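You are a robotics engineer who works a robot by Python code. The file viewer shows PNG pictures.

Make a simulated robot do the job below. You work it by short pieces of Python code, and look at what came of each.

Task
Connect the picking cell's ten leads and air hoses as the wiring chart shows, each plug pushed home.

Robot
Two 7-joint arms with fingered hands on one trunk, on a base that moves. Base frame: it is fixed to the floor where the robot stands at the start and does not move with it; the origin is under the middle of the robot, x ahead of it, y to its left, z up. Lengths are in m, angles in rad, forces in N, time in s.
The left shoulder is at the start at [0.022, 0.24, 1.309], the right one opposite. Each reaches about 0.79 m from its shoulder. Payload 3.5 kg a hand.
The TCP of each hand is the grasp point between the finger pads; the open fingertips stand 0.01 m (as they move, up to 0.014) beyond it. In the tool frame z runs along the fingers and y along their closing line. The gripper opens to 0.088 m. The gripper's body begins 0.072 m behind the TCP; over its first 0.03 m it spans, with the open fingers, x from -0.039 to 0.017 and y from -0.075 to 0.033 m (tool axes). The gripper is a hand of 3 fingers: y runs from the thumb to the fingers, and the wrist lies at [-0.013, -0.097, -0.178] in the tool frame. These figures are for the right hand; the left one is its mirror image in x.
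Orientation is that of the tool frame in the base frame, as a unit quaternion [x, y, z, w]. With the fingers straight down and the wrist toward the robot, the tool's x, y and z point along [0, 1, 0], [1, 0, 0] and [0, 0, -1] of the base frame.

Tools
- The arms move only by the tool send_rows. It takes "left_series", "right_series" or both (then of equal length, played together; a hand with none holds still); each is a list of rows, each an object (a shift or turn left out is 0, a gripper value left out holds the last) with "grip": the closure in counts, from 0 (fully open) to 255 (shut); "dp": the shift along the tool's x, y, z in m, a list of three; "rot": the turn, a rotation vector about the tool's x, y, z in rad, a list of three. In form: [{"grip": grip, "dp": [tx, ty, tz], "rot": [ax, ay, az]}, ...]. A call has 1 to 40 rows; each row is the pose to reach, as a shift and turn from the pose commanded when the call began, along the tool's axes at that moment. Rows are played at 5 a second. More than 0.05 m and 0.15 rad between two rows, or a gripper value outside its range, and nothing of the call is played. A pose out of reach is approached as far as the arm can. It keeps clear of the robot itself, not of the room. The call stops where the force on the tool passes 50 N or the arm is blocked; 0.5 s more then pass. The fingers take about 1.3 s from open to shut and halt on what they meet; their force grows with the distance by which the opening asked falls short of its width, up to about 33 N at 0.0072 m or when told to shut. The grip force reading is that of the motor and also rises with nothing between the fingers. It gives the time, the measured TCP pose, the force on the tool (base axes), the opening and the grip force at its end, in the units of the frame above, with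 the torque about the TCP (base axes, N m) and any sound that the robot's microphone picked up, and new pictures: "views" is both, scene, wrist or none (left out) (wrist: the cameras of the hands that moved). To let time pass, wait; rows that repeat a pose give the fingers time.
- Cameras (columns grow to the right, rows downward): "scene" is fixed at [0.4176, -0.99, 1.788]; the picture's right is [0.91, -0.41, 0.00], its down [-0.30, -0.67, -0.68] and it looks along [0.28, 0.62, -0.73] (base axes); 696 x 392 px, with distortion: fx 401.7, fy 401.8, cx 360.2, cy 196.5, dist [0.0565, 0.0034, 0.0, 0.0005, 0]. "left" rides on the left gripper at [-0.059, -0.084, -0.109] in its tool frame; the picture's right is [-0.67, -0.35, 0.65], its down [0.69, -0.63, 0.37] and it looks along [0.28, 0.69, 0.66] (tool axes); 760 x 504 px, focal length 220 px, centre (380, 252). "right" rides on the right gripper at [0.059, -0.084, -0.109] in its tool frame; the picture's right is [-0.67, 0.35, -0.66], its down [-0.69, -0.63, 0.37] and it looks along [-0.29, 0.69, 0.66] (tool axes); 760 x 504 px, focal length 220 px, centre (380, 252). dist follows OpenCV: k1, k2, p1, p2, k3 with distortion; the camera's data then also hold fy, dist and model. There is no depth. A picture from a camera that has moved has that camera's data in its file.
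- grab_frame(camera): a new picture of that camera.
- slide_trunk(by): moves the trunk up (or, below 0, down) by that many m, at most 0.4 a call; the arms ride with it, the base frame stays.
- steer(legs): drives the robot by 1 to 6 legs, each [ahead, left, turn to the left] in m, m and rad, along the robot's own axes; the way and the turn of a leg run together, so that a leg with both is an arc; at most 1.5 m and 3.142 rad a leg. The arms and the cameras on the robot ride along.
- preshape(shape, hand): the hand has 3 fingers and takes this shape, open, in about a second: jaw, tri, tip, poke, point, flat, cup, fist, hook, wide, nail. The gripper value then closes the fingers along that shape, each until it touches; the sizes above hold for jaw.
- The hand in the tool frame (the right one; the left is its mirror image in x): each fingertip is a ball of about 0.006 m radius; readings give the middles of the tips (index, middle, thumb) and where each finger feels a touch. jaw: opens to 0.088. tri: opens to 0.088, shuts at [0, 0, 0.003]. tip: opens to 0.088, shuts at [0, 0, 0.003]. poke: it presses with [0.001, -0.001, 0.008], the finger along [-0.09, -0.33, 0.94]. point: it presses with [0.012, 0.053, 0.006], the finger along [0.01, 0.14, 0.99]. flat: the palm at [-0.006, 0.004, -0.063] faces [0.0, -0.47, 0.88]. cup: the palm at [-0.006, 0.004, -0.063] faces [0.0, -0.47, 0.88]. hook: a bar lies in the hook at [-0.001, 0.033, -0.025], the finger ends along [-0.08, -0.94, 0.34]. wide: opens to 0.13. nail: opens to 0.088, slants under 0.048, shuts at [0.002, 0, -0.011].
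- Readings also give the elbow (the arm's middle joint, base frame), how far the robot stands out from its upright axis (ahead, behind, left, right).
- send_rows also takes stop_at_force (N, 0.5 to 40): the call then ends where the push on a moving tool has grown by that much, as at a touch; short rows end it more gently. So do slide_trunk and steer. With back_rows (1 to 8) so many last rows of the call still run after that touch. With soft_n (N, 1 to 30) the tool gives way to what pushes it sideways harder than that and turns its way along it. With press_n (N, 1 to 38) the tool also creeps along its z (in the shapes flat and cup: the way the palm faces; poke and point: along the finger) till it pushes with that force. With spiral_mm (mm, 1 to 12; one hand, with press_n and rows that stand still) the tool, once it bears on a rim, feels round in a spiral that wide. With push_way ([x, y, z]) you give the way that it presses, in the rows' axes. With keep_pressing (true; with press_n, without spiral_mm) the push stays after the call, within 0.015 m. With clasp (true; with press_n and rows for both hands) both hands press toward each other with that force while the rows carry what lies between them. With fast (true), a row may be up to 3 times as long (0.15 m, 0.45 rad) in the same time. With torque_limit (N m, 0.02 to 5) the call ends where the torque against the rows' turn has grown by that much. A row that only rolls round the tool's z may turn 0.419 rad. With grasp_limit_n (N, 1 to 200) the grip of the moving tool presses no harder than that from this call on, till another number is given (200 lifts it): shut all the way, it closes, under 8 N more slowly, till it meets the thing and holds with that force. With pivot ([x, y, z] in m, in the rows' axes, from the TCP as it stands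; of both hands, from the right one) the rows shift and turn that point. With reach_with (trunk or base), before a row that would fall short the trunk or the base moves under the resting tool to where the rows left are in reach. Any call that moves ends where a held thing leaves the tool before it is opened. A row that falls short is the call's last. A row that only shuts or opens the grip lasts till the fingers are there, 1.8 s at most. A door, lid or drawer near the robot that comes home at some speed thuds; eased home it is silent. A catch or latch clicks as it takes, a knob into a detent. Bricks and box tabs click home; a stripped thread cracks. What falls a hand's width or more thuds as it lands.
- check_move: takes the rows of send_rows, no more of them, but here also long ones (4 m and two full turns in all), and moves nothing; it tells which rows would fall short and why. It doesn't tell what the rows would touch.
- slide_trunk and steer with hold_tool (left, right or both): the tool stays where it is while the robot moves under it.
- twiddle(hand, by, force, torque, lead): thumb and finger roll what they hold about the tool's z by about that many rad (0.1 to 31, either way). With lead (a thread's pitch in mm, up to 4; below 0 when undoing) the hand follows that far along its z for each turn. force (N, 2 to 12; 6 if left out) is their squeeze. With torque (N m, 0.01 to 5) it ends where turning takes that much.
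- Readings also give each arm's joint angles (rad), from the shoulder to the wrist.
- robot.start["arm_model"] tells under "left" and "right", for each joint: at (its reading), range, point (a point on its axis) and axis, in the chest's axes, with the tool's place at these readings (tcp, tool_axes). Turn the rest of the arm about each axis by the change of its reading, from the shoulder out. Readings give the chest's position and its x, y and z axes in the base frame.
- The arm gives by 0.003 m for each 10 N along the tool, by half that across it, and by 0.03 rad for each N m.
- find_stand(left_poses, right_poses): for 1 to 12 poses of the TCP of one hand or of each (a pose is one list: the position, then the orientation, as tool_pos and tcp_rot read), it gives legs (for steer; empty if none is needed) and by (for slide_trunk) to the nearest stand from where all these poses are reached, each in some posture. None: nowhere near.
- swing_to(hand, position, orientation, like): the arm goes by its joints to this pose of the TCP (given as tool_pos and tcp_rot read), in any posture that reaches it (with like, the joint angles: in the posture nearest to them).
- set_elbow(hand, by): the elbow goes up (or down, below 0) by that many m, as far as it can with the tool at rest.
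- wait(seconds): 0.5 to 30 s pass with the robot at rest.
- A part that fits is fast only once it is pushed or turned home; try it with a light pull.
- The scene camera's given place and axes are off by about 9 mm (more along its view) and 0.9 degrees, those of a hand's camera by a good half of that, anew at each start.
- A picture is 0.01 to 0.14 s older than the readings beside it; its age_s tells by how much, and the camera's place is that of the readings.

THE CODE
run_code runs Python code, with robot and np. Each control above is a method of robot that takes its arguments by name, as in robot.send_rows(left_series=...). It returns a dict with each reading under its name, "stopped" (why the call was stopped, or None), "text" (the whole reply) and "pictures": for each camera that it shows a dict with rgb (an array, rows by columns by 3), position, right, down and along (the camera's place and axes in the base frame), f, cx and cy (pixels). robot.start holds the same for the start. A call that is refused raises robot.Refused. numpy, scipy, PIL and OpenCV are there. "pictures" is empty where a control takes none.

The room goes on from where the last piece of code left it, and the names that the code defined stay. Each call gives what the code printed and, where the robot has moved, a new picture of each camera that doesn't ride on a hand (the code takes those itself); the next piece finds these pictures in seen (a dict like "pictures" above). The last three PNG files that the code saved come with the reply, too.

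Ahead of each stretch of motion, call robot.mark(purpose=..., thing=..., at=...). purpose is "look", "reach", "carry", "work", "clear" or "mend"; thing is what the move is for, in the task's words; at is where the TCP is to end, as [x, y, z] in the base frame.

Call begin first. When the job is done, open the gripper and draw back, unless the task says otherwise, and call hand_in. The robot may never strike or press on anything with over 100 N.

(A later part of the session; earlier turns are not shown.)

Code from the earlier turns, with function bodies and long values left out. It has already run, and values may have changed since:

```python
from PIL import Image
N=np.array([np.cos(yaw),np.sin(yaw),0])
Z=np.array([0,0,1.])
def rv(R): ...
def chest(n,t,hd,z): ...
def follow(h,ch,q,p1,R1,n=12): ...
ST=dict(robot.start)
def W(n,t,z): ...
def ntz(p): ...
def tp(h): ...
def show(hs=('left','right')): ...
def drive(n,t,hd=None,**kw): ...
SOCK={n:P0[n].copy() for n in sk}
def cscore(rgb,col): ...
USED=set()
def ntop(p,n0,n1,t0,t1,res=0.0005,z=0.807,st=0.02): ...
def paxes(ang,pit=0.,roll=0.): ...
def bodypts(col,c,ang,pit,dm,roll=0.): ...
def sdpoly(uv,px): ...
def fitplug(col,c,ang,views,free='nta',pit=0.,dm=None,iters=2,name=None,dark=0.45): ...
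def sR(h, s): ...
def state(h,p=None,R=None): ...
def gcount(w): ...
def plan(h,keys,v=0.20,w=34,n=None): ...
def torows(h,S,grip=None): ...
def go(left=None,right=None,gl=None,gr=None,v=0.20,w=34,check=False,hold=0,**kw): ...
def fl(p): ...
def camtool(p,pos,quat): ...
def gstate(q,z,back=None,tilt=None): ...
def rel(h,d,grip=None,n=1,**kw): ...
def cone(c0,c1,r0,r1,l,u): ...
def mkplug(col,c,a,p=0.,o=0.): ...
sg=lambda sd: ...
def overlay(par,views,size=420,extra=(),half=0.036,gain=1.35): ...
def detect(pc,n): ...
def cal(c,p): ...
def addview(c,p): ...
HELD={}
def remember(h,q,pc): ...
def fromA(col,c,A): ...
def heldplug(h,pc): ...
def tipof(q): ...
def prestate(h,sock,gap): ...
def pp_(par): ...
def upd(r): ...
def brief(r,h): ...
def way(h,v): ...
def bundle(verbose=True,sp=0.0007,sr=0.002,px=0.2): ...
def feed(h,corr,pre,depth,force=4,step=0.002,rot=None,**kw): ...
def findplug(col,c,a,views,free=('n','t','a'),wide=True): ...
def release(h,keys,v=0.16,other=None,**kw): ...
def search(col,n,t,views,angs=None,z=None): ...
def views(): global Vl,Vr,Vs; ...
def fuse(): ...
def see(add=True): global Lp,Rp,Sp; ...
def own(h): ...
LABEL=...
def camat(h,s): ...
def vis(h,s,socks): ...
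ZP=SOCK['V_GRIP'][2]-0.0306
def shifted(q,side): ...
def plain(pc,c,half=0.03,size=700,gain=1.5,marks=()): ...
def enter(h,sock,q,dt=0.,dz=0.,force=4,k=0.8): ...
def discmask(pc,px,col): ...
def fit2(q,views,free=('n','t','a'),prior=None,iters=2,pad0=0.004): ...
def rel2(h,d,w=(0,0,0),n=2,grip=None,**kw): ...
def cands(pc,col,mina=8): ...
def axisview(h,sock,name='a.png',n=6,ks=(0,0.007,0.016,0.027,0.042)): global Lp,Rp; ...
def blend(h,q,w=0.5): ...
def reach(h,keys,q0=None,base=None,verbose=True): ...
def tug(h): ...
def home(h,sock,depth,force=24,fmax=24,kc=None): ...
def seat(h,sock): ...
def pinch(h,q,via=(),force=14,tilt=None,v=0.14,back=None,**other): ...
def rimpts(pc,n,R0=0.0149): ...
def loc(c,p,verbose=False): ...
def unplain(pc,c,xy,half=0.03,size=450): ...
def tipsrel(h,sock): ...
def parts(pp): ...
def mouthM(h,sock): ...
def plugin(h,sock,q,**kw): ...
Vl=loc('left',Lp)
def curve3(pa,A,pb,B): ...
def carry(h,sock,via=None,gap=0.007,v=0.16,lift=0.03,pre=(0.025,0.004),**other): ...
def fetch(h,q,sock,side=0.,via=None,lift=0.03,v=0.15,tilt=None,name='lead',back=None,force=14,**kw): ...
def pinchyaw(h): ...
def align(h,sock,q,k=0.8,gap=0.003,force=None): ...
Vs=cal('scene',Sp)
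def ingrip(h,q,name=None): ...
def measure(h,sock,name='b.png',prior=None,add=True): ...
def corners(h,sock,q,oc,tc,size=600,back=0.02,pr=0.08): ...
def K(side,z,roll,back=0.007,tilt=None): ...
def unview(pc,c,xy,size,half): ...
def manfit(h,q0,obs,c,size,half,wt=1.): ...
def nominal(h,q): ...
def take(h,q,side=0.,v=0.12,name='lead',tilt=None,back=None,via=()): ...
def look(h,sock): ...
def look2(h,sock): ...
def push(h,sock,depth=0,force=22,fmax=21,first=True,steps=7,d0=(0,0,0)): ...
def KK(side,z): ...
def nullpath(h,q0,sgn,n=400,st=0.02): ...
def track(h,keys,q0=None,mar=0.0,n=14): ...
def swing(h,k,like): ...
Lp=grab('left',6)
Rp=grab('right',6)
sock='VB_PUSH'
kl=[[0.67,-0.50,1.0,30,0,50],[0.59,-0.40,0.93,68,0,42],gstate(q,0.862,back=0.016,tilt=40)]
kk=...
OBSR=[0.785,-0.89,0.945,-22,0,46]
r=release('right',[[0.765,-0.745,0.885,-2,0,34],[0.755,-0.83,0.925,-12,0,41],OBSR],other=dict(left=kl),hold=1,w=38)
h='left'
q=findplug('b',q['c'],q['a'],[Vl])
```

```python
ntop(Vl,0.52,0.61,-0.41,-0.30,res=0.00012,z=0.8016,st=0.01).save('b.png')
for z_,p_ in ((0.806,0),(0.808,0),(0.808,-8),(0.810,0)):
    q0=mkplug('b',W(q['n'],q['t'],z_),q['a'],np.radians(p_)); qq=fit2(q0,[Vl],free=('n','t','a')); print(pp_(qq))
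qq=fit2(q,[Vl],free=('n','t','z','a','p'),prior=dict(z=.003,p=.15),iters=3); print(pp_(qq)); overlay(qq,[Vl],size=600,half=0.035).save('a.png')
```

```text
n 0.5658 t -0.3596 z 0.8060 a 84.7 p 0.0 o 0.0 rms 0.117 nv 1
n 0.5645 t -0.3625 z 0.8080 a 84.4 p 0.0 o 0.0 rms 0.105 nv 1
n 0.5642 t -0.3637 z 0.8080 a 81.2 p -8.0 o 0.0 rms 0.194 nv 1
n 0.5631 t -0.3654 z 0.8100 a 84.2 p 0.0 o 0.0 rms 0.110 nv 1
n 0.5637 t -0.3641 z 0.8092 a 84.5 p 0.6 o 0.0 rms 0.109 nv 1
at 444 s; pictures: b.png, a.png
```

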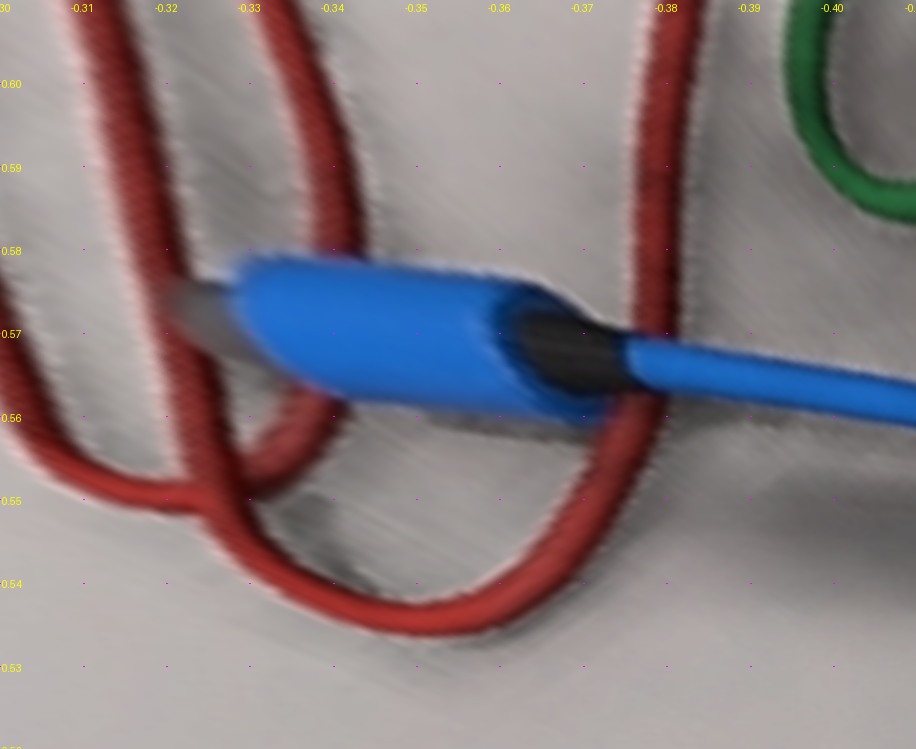

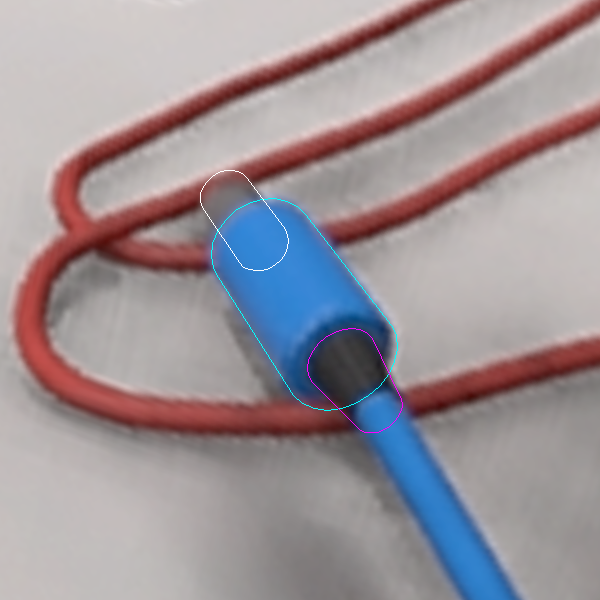

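```python
q=mkplug('b',W(0.5651,-0.361,ZP),np.radians(84.5)); sock='CY_CLOSE'
robot.mark(purpose='reach',thing='blue air hose plug',at=fl(q['c']))
ok=pinch(h,shifted(q,-0.0015),v=0.10,tilt=40,back=0.0068,gl=gcount(0.020))
see(add=False); q0=nominal(h,q); q1=fit2(q0,[Vl],prior=dict(n=.001,t=.001,a=.004)); print(ok,pp_(q1),pp_(q0)); remember(h,q1 if q1['rms']<0.2 else q0,Vl); print(HELD[h]['ct'].round(4)); overlay(q1,[Vl],size=500).save('a.png')
ft=ST[h+'_fingertips']
if ok and abs(ft[0][0]-ft[2][0])<0.004 and q1['rms']<0.2:
    robot.mark(purpose='carry',thing='blue air hose plug to '+LABEL[sock],at=fl(SOCK[sock]-0.035*N))
    r=carry(h,sock,via=[[0.58,-0.405,0.88,72,0,48],[0.625,-0.485,0.94,48,0,54],[0.69,-0.605,0.965,18,0,52]],gap=0.012,v=0.13,lift=0.018,pre=(0.020,0.004))
    q=look(h,sock)
```

```text
down [ 0.5662 -0.3685  0.8098 84.7    -0.2089 39.7587] [0.  0.5 0.4] None
pressed 0.8098 [ 0.4 -0.1  0. ] None
shut 6.1 [[-0.0014, 0.0115, 0.0021], [0.0001, -0.0103, 0.0023]] [[-0.0001, 0.0078, 0.0025], None, [0.0011, -0.006, 0.0021]] None
True n 0.5710 t -0.3578 z 0.8060 a 84.5 p 0.0 o 0.0 rms 0.176 nv 1 n 0.5670 t -0.3612 z 0.8060 a 84.7 p 0.0 o 0.0 rms 0.000 nv 
[0.0062 0.0043 0.0102]
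carried [ 0.7707 -0.6683  0.9368  0.3734 -0.022  39.6387] [-0.4  0.3  0.4] [[0.0002, 0.0113, 0.0033], [-0.0014, -0.0096, 0.003]] 5.8 None None
pred n 0.7834 t -0.6732 z 0.9331 a 0.2 p -0.1 o 0.2 rms 0.000 nv  tip [-10.3   0.   -3.1] ns 5 8 pinch yaw 4.2
fit  n 0.7778 t -0.6700 z 0.9389 a 6.0 p 18.1 o 0.2 rms 0.222 nv 2 tip [-17.4   5.8  11.1]
[[-46.7  -6.8  -1.6]
 [-48.2  14.1  -2.4]]
at 453 s; pictures: scene, a.png, b.png
```

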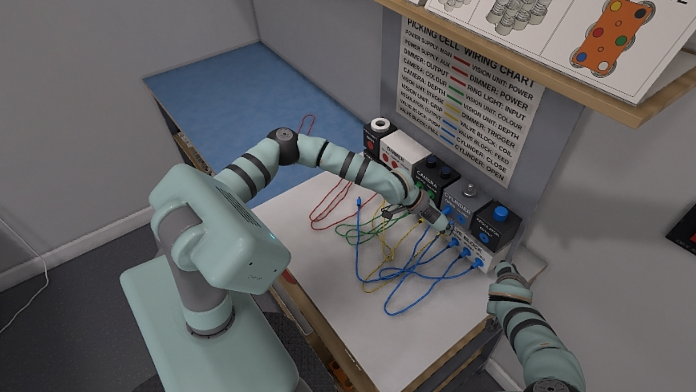

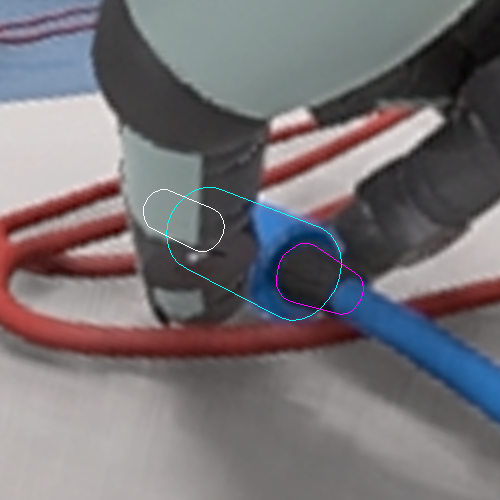

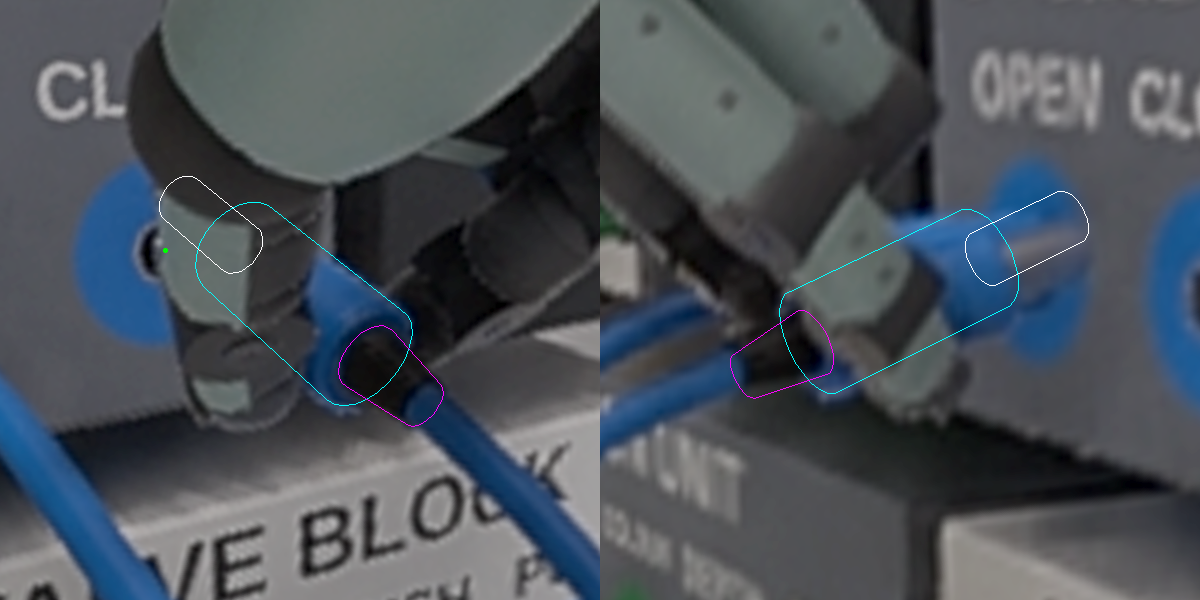

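```python
o,t=own(h)
qm=manfit(h,q,[(o,-0.0228,(425,404)),(o,-0.013,(371,360)),(t,0.027,(480,250)),(t,0.013,(395,283)),(t,-0.0228,(143,372))],q['c'],600,0.036)
print(pp_(qm),(1000*ntz(tipof(qm)-SOCK[sock])).round(1)); overlay(qm,[o,t],size=600,extra=[SOCK[sock]],half=0.036).save('a.png')
if qm['rms']<0.7:
    robot.mark(purpose='work',thing='plug into '+LABEL[sock],at=fl(SOCK[sock]-0.018*N))
    r=align(h,sock,qm,k=1.0,gap=0.004); q0=look2(h,sock)
```

```text
[ 0.2  0.2  0.2  0.2  0.6 -0.1 -0.1  0.  -0.1 -0.5  0.2  0.  -0.1  0.
 -0.   1. ]
n 0.7783 t -0.6701 z 0.9372 a 5.0 p 12.6 o 0.0 rms 0.348 nv  [-16.2   5.3   6.9]
F [-0.7 -0.4 -0.8] M [-0.03 -0.02  0.02] gf 6.9 [[-0.0012, 0.0119, 0.0031], [-0.0004, -0.009, 0.0023]]  HEARD None
pred n 0.7903 t -0.6728 z 0.9363 a -0.3 p -0.0 o 0.5 rms 0.000 nv  [-3.4  0.2  0.1] [[-37.3  -9.8  -1.8]
 [-35.1  11.   -0.8]]
at 454 s; pictures: scene, a.png, b.png
```

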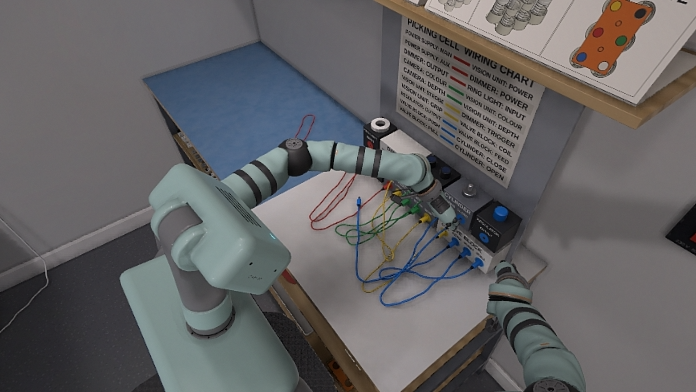

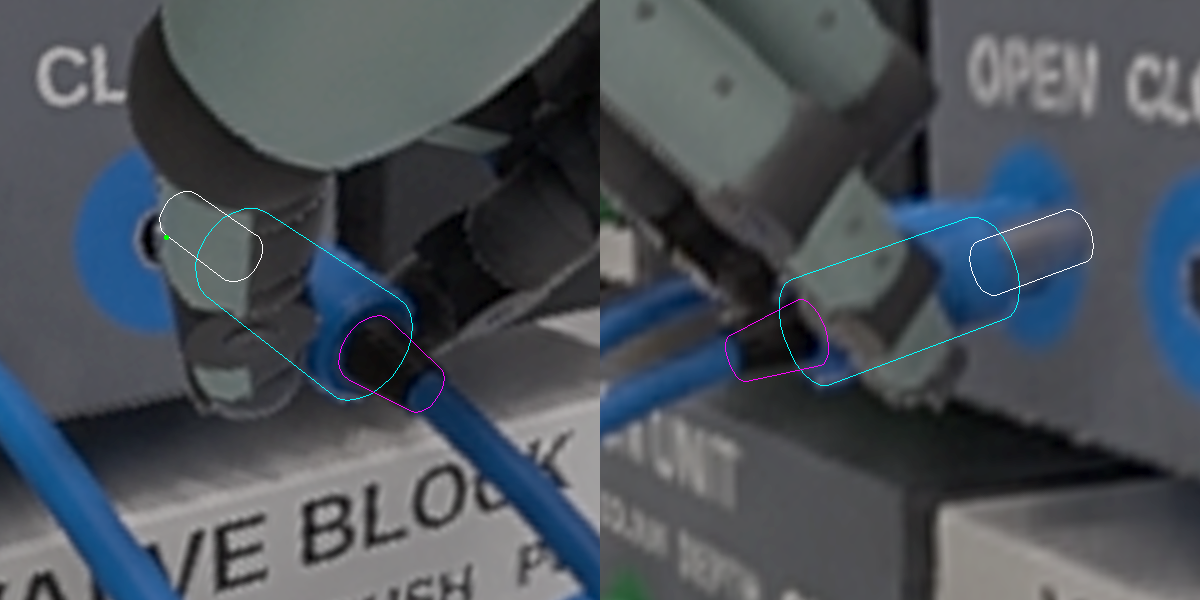

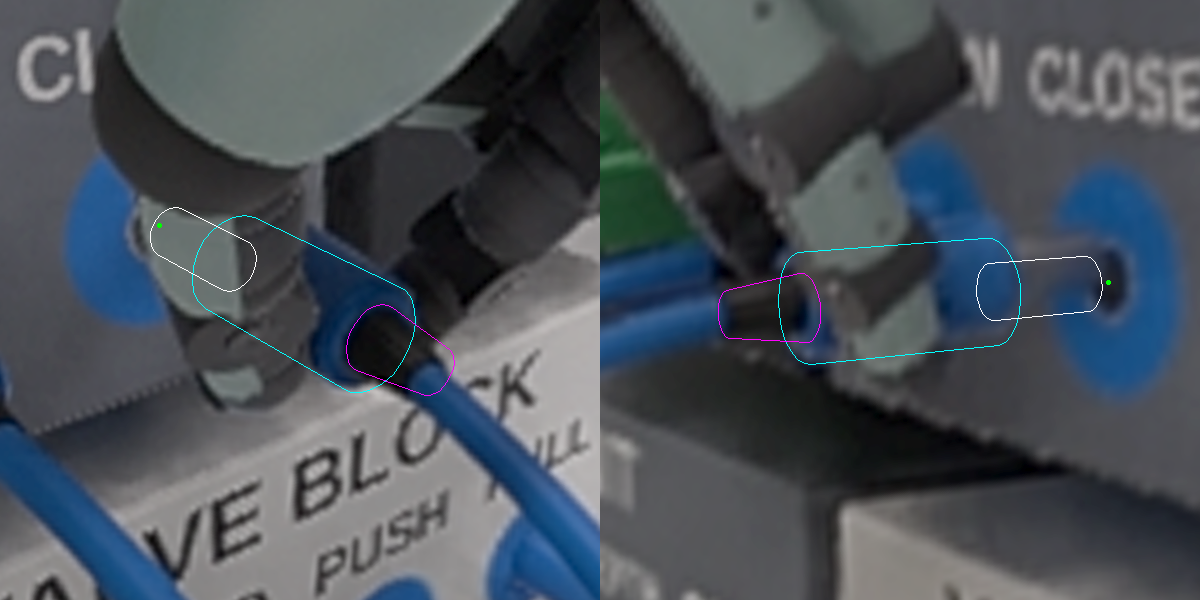

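```python
o,t=own(h)
qm=manfit(h,q0,[(o,-0.0228,(430,382)),(o,-0.013,(376,340)),(t,0.027,(483,258)),(t,0.013,(392,272)),(t,-0.0228,(124,318))],q0['c'],600,0.036)
print(pp_(qm),(1000*ntz(tipof(qm)-SOCK[sock])).round(1)); overlay(qm,[o,t],size=600,extra=[SOCK[sock]],half=0.036).save('a.png')
if qm['rms']<0.7:
    q2,dep=enter(h,sock,qm,k=0.6,dz=-0.0005); q0=look2(h,sock)
```

```text
[-0.1 -0.3  0.2  0.2  0.3  0.   0.3 -0.1  0.1 -0.3  0.1 -0.2 -0.1 -0.
 -0.2 -0.1]
n 0.7899 t -0.6726 z 0.9376 a -2.0 p 4.7 o 0.0 rms 0.188 nv  [-3.9 -0.5  3.6]
fed [ 0.8 -0.3 -1. ] stopped in row 9 (le None
pred n 0.8012 t -0.6731 z 0.9336 a -0.7 p 1.7 o -0.1 rms 0.000 nv  tip [ 7.5 -0.3 -1.8] ns 6 8 pinch yaw -1.8
fit  n 0.7997 t -0.6725 z 0.9354 a -0.4 p 5.9 o -0.1 rms 0.124 nv 2 tip [5.8 0.4 2. ]
pred n 0.8012 t -0.6731 z 0.9336 a -0.7 p 1.7 o -0.1 rms 0.000 nv  [ 7.5 -0.3 -1.8] [[-24.3  -8.3  -4.7]
 [-23.7  10.9  -4.6]]
at 457 s; pictures: scene, a.png, b.png
```

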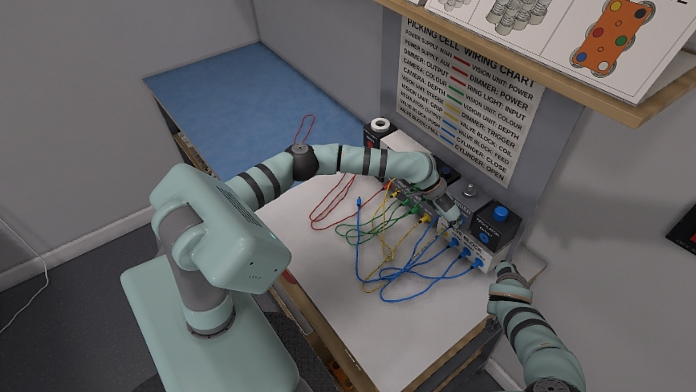

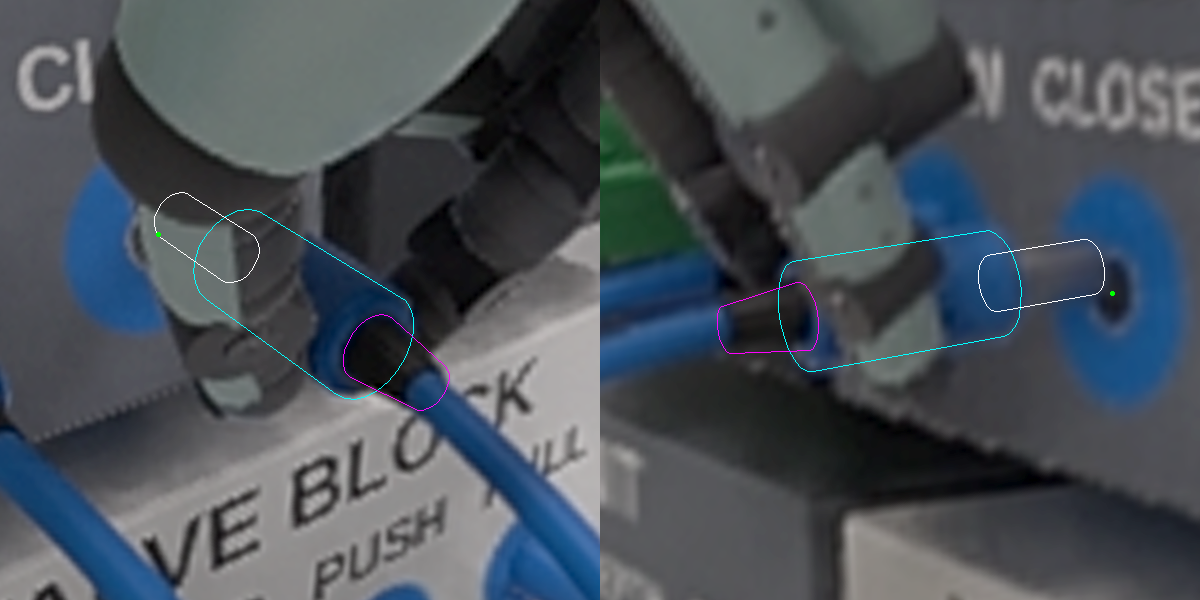

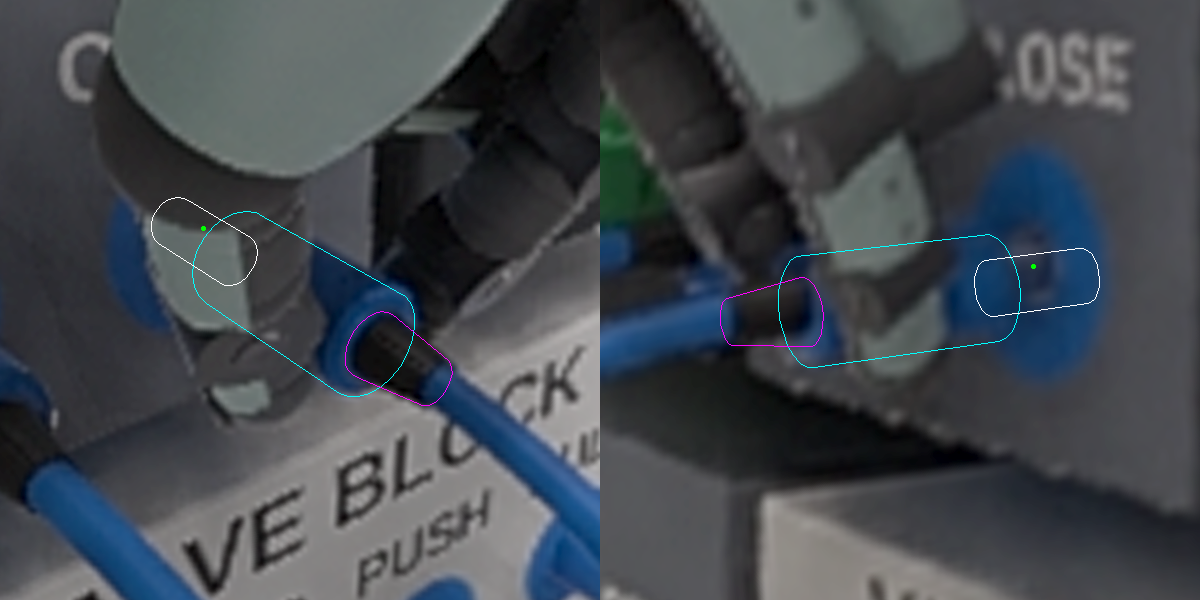

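```python
q3,hd=push(h,sock,d0=(0,0,0.0025),force=19)
```

```text
step 0 F [-8.8 -0.2 -6.6] M [-0.03 -0.16  0.01] gf 19.1 tips [-0.0013, 0.0059, 0.0016] [-0.0023, -0.0031, -0.0006] gap 21.4 None None
seat [-10.9  -8.4   0.1] 0.221
at 458 s; pictures: scene, c.png
```

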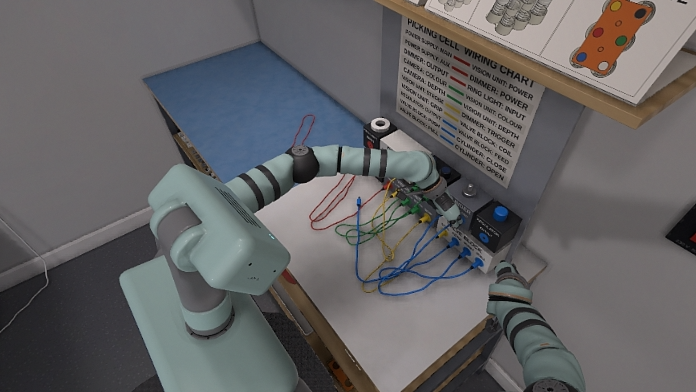

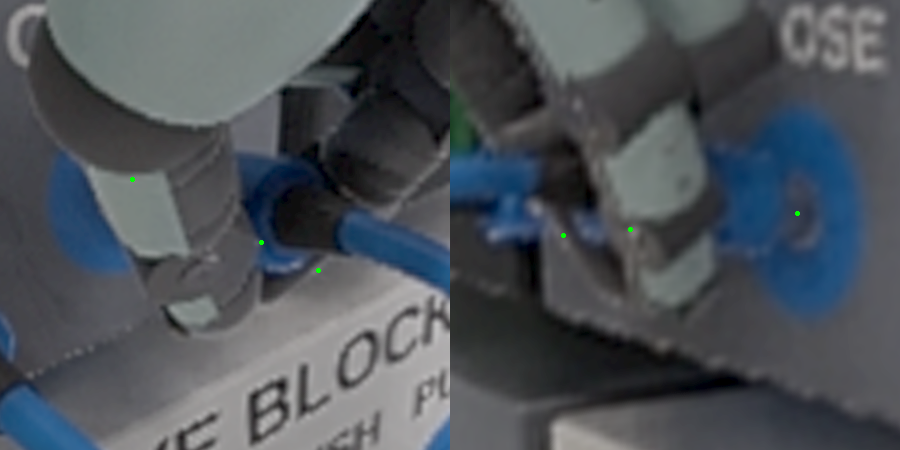

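```python
robot.mark(purpose='mend',thing='blue plug in cylinder CLOSE: grip at axis height',at=fl(SOCK[sock]-0.027*N))
r=rel(h,[-0.003,0,-0.001],n=2,grip=gcount(0.024)); print(ntz(ST[h+'_ft_force']).round(1),ST[h+'_fingertips'],r.get('heard'))
see(add=False); print(state(h).round(4),tipsrel(h,sock)); axisview(h,sock,ks=(0,0.007,0.02,0.033,0.043))
```

```text
[-1.2  0.3 -1.6] [[-0.0003, 0.011, 0.0026], [0.0069, -0.0015, -0.0487], [-0.0027, -0.0071, 0.0012]] None
[ 0.7998 -0.6698  0.9357 -4.9361 -0.7125 25.4755] [[-21.   -7.8  -2.9]
 [-22.2  10.5  -2.9]]
at 459 s; pictures: scene, a.png
```

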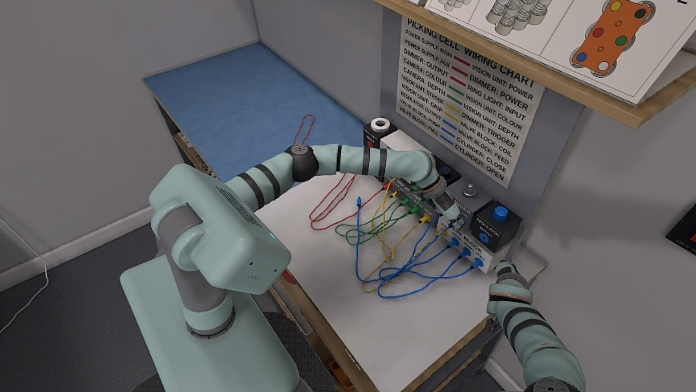

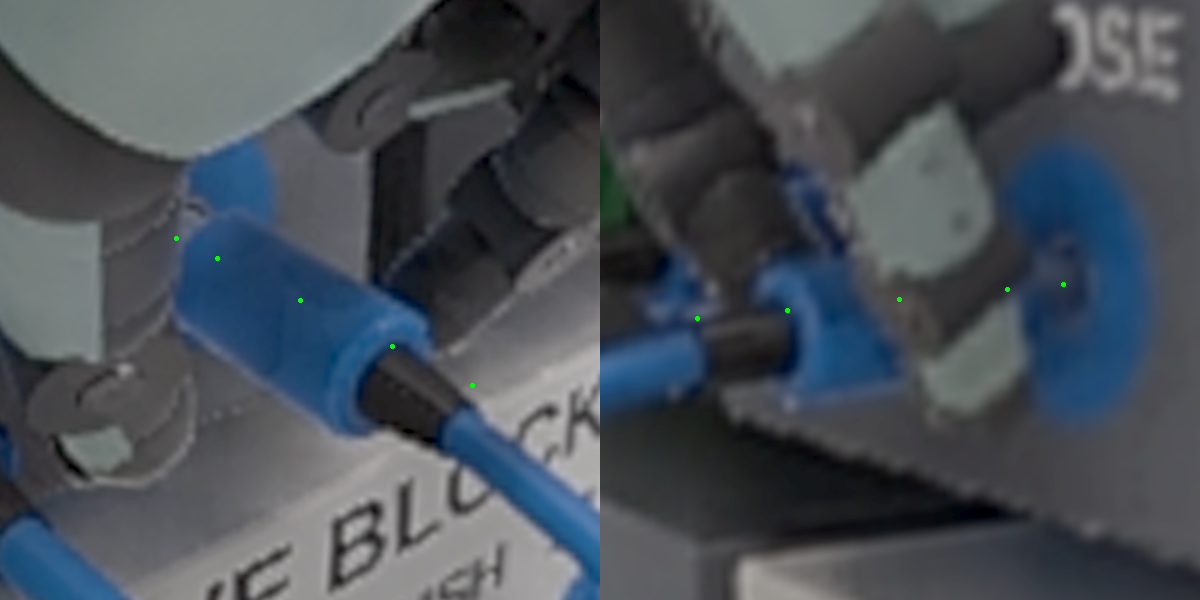

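```python
r=rel(h,[-0.005,-0.001,0.0015],n=2,grip=gcount(0.018)); see(add=False); print(tipsrel(h,sock),ntz(ST[h+'_ft_force']).round(1))
r=upd(robot.send_rows(left_series=[{'grip':255}]*2,grasp_limit_n=12)); print(ST[h+'_gripper_force'],ST[h+'_fingertips'],ntz(ST[h+'_ft_force']).round(1),r.get('heard'))
see(add=False); print(tipsrel(h,sock)); axisview(h,sock,ks=(0,0.007,0.02,0.033,0.043))
```

```text
[[-27.6 -13.4  -2.8]
 [-24.2  16.1  -2.3]] [ 0.5 -0.1  0.5]
12.1 [[0.0002, 0.01, 0.0037], [0.0075, -0.0029, -0.049], [0.0, -0.0108, 0.0017]] [-0.5 -0.2 -0.2] None
[[-25.9  -7.9  -1.4]
 [-25.1  13.    0. ]]
at 462 s; pictures: scene, a.png
```

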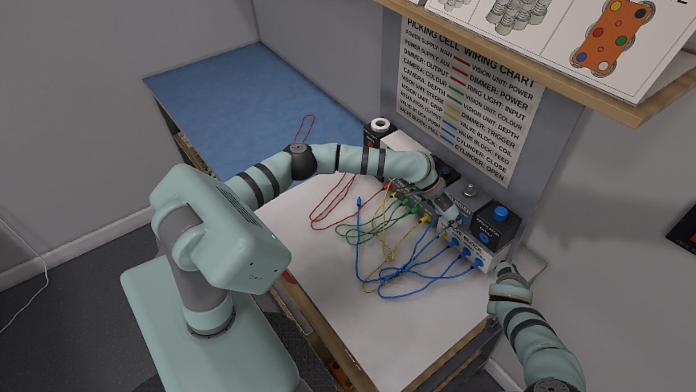

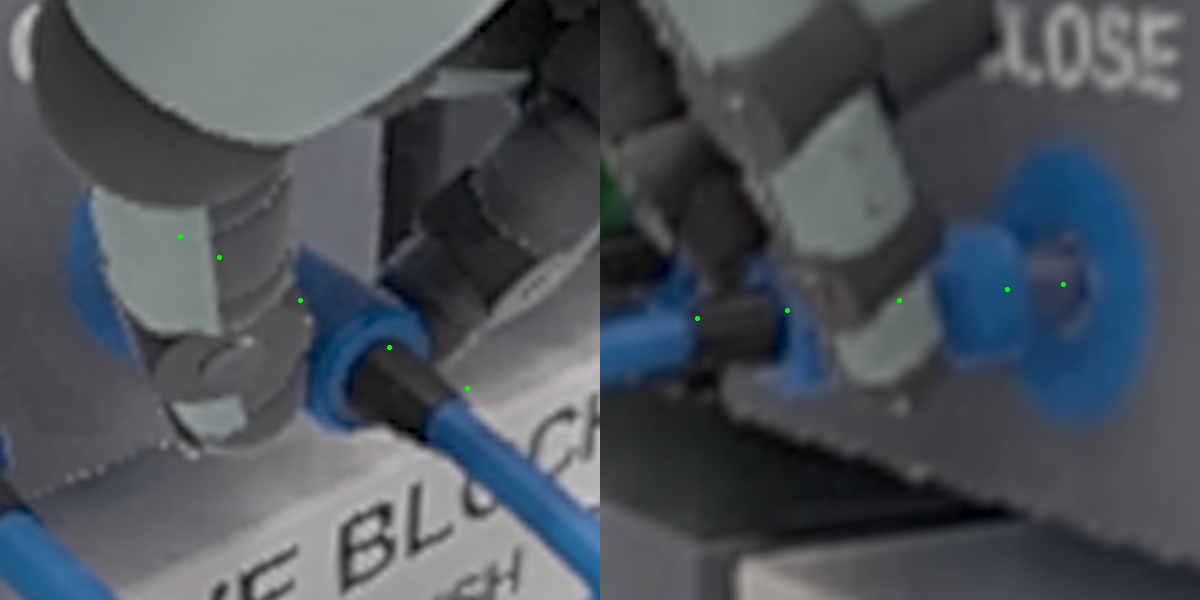

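```python
robot.mark(purpose='work',thing='plug into '+LABEL[sock],at=fl(SOCK[sock]-0.018*N))
q3,hd=push(h,sock,d0=(0,-0.0012,0.0016),first=False)
```

```text
step 0 F [-5.7 -0.1 -2. ] M [ 0.01 -0.02 -0.01] gf 22.0 tips [-0.0008, 0.0099, 0.0044] [-0.0014, -0.009, 0.002] gap 22.6 None None
 step 1 F [-11.5  -1.1  -1.9] M [ 0.01 -0.06 -0.05] gf 21.9 tips [-0.0008, 0.0099, 0.0044] [-0.0028, -0.0096, 0.0014] gap 20.3 None None
 step 2 F [-12.4  -0.3  -1.2] M [ 0.01  0.02 -0.06] gf 22.0 tips [-0.0008, 0.0099, 0.0044] [-0.0028, -0.0096, 0.0014] gap 15.3 None snap
seat [-13.1   0.3   0.2] 0.117
at 464 s; pictures: scene, c.png
```

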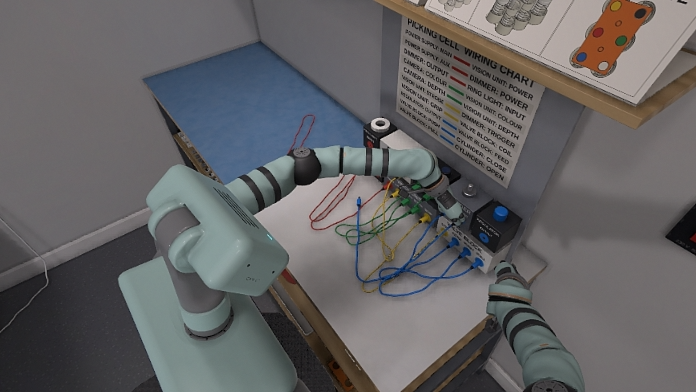

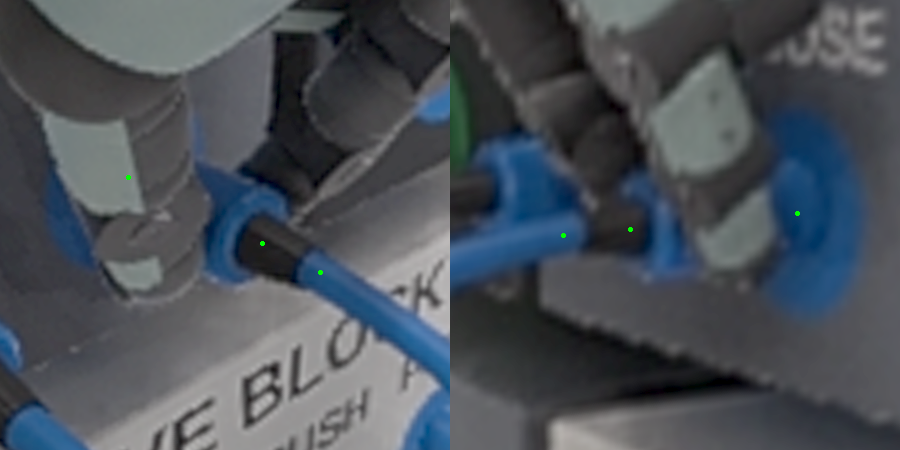

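```python
tug(h); USED.add(sock); VS0=Vs; print(cands(Vs,'b'))
q=search('b',0.69,-0.35,[Vs],angs=[45,65]); print(pp_(q))
kl=[[0.755,-0.62,0.995,3,0,30],[0.70,-0.45,0.99,30,0,34],[q['n']-0.012,q['t']-0.012,0.895,52,0,34]]; print(track('left',kl,mar=0.03))
robot.mark(purpose='clear',thing='blue plug in cylinder CLOSE; on to the last blue plug',at=fl(W(*kl[-1][:3])))
r=release(h,kl,hold=1); print(r['stopped'],r.get('heard')); show(('left',))
see(); q=fit2(mkplug('b',q['c']+0.002*Z,q['a'],np.radians(-10)),[Vl,VS0],free=('n','t','z','a','p'),prior=dict(n=.006,t=.006,z=.003,a=.15,p=.15),iters=4); print(pp_(q)); overlay(q,[Vl,VS0],size=600,half=0.04).save('a.png'); Image.fromarray(np.hstack([Lp['rgb'],Rp['rgb']])).save('c.png')
```

```text
pull [ 4.  -0.7 -0.8] None
[([0.714, -0.358], 192), ([0.649, -0.636], 191)]
n 0.6928 t -0.3461 z 0.8060 a 61.6 p 0.0 o 0.0 rms 9.000 nv 0
(np.float64(0.000285458237234118), np.float64(0.07064605163214815), array([ 1.28797942,  1.46781234, -1.49099934,  1.99199676,  0.75499461,
       -0.83246794,  0.79180665]), array([ 0.35323435, -0.19876206,  1.17318479]))
None None
left ntz [ 0.6796 -0.3572  0.895 ] F [ 0.2 -0.   1.1] w 0.0259 gf 0.0 elb [ 0.35 -0.2   1.17] q [ 1.25  1.46 -1.45  1.98  0.76 -0.83  0.77]
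base [ 0.129 -0.703] 12.4 chest z 1.1471 t 471.4 stopped None
n 0.6928 t -0.3461 z 0.8080 a 61.6 p -10.0 o 0.0 rms 9.000 nv 0
at 471 s; pictures: scene, a.png, c.png
```

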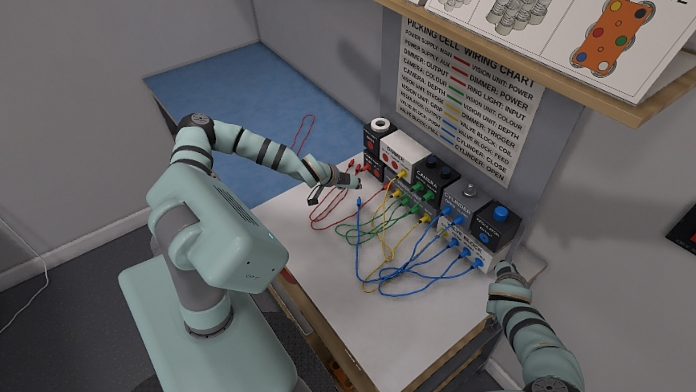

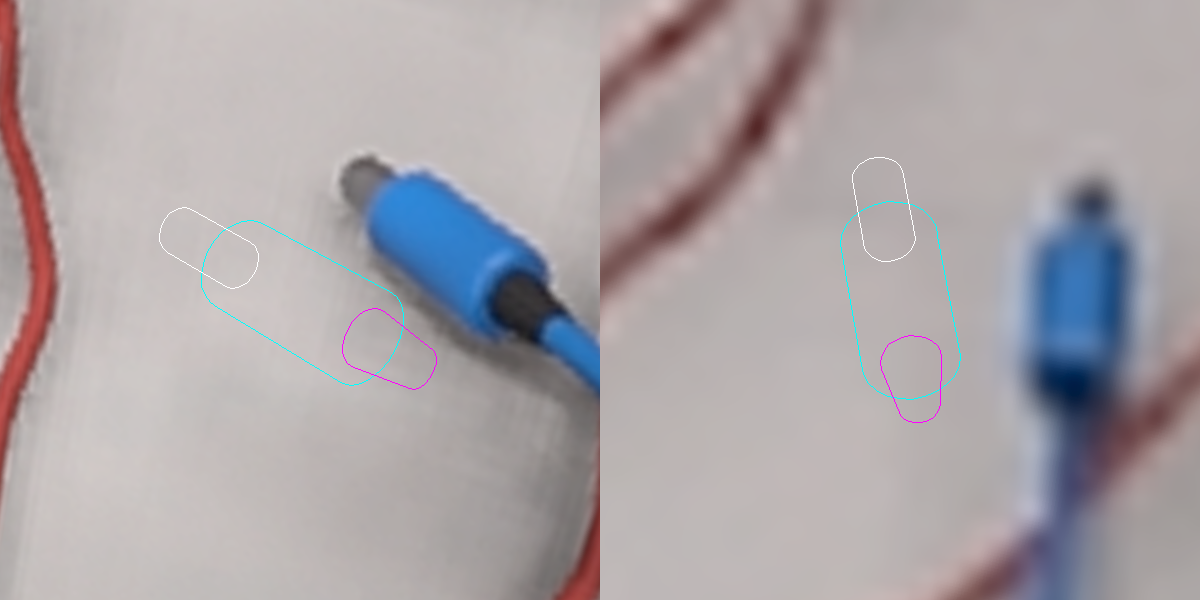

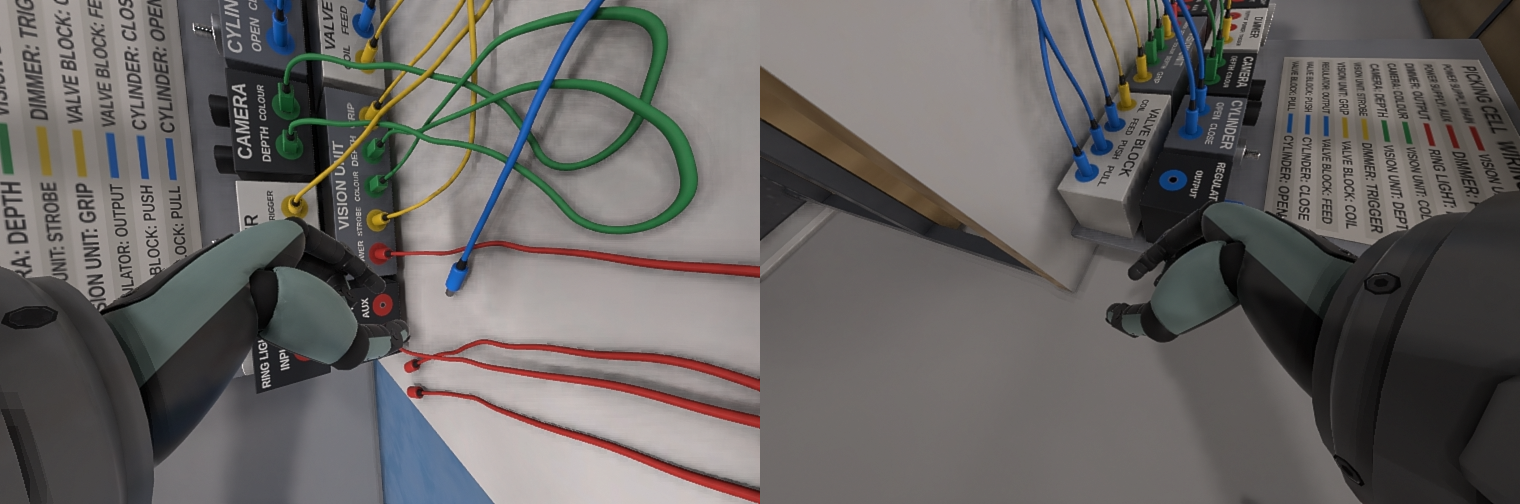

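```python
V0=Vl; q=fit2(mkplug('b',W(0.713,-0.359,0.808),np.radians(48),np.radians(-8)),[Vl,VS0],free=('n','t','z','a','p'),prior=dict(n=.006,t=.006,z=.003,a=.15,p=.15),iters=4); print(pp_(q))
robot.mark(purpose='reach',thing='blue air hose plug',at=fl(q['c']))
r=go(left=[gstate(q,0.845,back=0.012,tilt=36)],v=0.12,hold=1); see(add=False)
q=fit2(q,[Vl,V0],free=('n','t','z','a','p'),prior=dict(n=.004,t=.004,z=.003,a=.1,p=.15),iters=4); print(pp_(q)); overlay(q,[Vl,V0],size=600,half=0.035).save('a.png')
```

```text
n 0.7093 t -0.3630 z 0.8081 a 50.4 p -7.7 o 0.0 rms 0.094 nv 2
n 0.7091 t -0.3630 z 0.8082 a 50.2 p -8.2 o 0.0 rms 0.087 nv 2
at 473 s; pictures: scene, a.png
```

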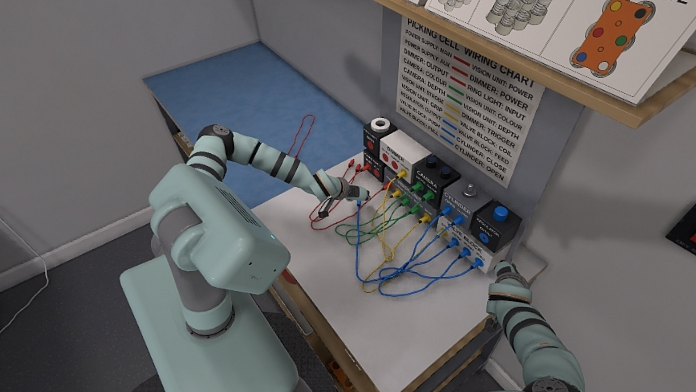

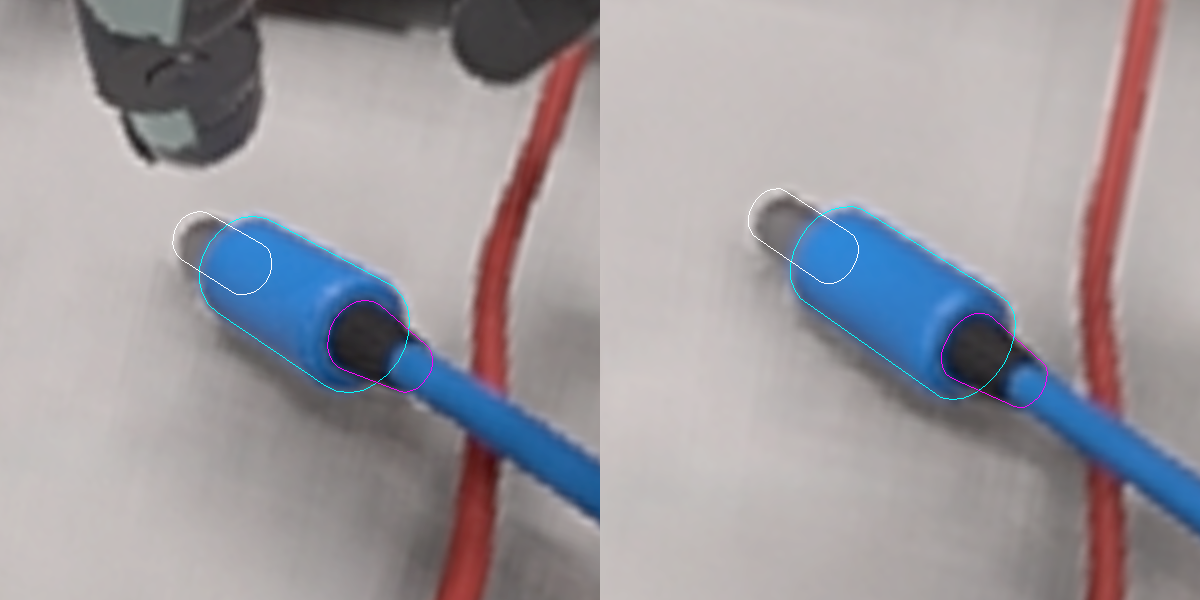

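```python
qs=shifted(q,0.0015); r=go(left=[gstate(qs,0.828,tilt=36,back=0.007),gstate(qs,0.8128,tilt=36,back=0.007)],gl=gcount(0.020),v=0.08,hold=1); print(r['stopped'],ntz(ST[h+'_ft_force']).round(1),ST.get(h+'_touch'))
see(add=False); q1=fit2(q,[Vl],free=('n','t','a'),iters=2); p,R=tp(h); print(state(h).round(4),pp_(q1),[ntz(p+R@np.array(f)).round(4) for f in ST[h+'_fingertips'][::2]]); overlay(q1,[Vl],size=500).save('a.png')
```

```text
None [-0.9  0.  -1.2] None
[ 0.7035 -0.3676  0.8133 50.0483 -0.0797 36.1277] n 0.7082 t -0.3628 z 0.8082 a 52.8 p -8.2 o 0.0 rms 0.096 nv 1 [array([ 0.7164, -0.3751,  0.8097]), array([ 0.6923, -0.3568,  0.8109])]
at 475 s; pictures: scene, a.png
```

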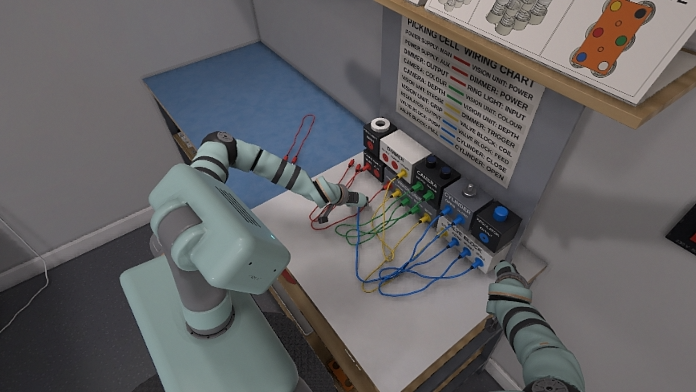

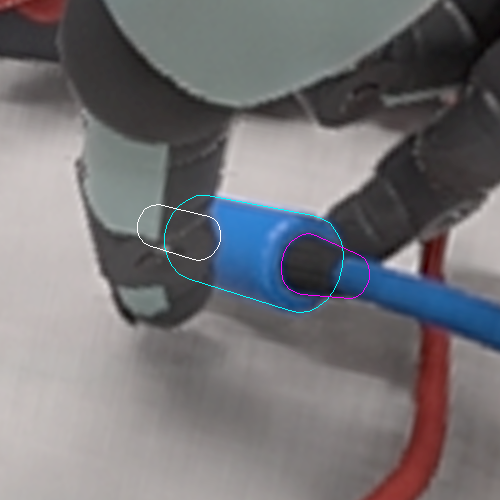

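```python
sock='REG'
r=upd(robot.send_rows(**{h+'_series':[{'grip':255}]*3},grasp_limit_n=12)); ft=ST[h+'_fingertips']; print('shut',ST[h+'_gripper_force'],ft[::2],ST.get(h+'_touch'))
see(add=False); q0=nominal(h,q1); q0.update(p=q1['p']); q2=fit2(q0,[Vl],free=('n','t','z','a','p'),prior=dict(n=.0007,t=.0007,z=.0007,a=.004,p=.05)); print(pp_(q2)); remember(h,q2 if q2['rms']<0.2 and np.linalg.norm(q2['c']-q0['c'])<0.003 else q0,Vl); print(HELD[h]['ct'].round(4)); overlay(q2,[Vl],size=500).save('a.png')
via=[[0.68,-0.395,0.885,44,0,46],[0.66,-0.505,0.962,30,0,54],[0.675,-0.66,0.98,10,0,54],[0.725,-0.758,0.955,-2,0,47]]; s1=prestate(h,sock,0.012); print(s1,track(h,via+[s1,[0.803,-0.754,0.94,-3,0,28]],mar=0.03))
if ft[0][1]-ft[2][1]>0.019 and abs(ft[0][0]-ft[2][0])<0.004:
    robot.mark(purpose='carry',thing='blue air hose plug to '+LABEL[sock],at=fl(SOCK[sock]-0.035*N))
    r=carry(h,sock,via=via,gap=0.012,v=0.13,lift=0.018,pre=(0.016,0.003))
    q=look(h,sock)
```

```text
shut 12.1 [[-0.0064, 0.0095, 0.0042], [0.0008, -0.0109, 0.0032]] [[-0.0056, 0.0068, 0.004], None, [-0.0004, -0.0058, 0.0031]]
n 0.7060 t -0.3619 z 0.8088 a 49.3 p -1.7 o 0.0 rms 0.223 nv 1
[ 0.002  -0.001   0.0082]
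[ 0.77433071 -0.75395216  0.94068017 -0.02125144 -0.14707946 44.41961753] (np.float64(0.00029023476272251427), np.float64(0.1928672994991194), array([ 1.67109451,  0.37960285, -1.46054589,  0.82030756,  2.22577729,
       -0.78873422, -1.00169588]), array([ 0.51194036, -0.47791447,  1.14407866]))
at 476 s; pictures: scene, a.png
```

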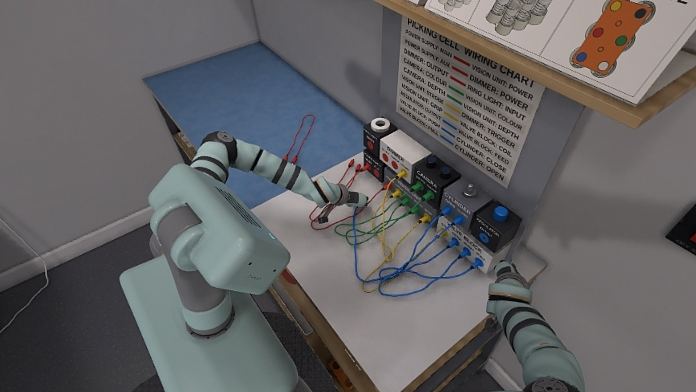

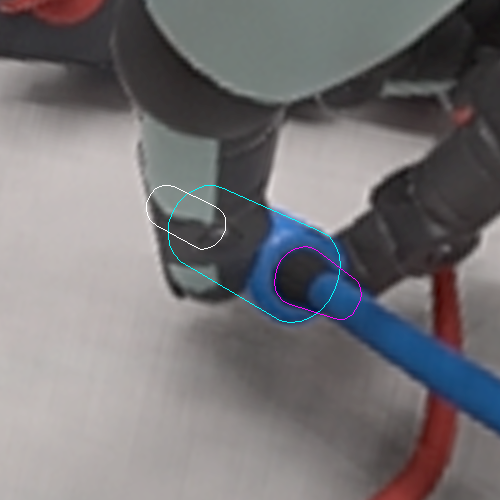

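```python
robot.mark(purpose='carry',thing='blue air hose plug to '+LABEL[sock],at=fl(SOCK[sock]-0.035*N))
r=rel(h,[-0.002,-0.002,0.015],n=3,grip=255,grasp_limit_n=6); ft=ST[h+'_fingertips']; print(ST[h+'_gripper_force'],ft[::2],ST.get(h+'_touch'))
see(add=False); q0=heldplug(h,Vl); q2=fit2(q0,[Vl],free=('n','t','z','a','p'),prior=dict(n=.0007,t=.0007,z=.0007,a=.1,p=.1)); print(pp_(q0),pp_(q2)); overlay(q2,[Vl,Vs],size=500).save('a.png')
```

```text
6.4 [[-0.0015, 0.0096, 0.0039], [0.001, -0.012, 0.0021]] [[-0.001, 0.0058, 0.0042], None, [0.0016, -0.0067, 0.0036]]
n 0.7049 t -0.3636 z 0.8223 a 50.0 p -8.2 o 0.0 rms 0.000 nv  n 0.7046 t -0.3630 z 0.8234 a 50.1 p -3.8 o 0.0 rms 0.136 nv 1
at 477 s; pictures: scene, a.png
```

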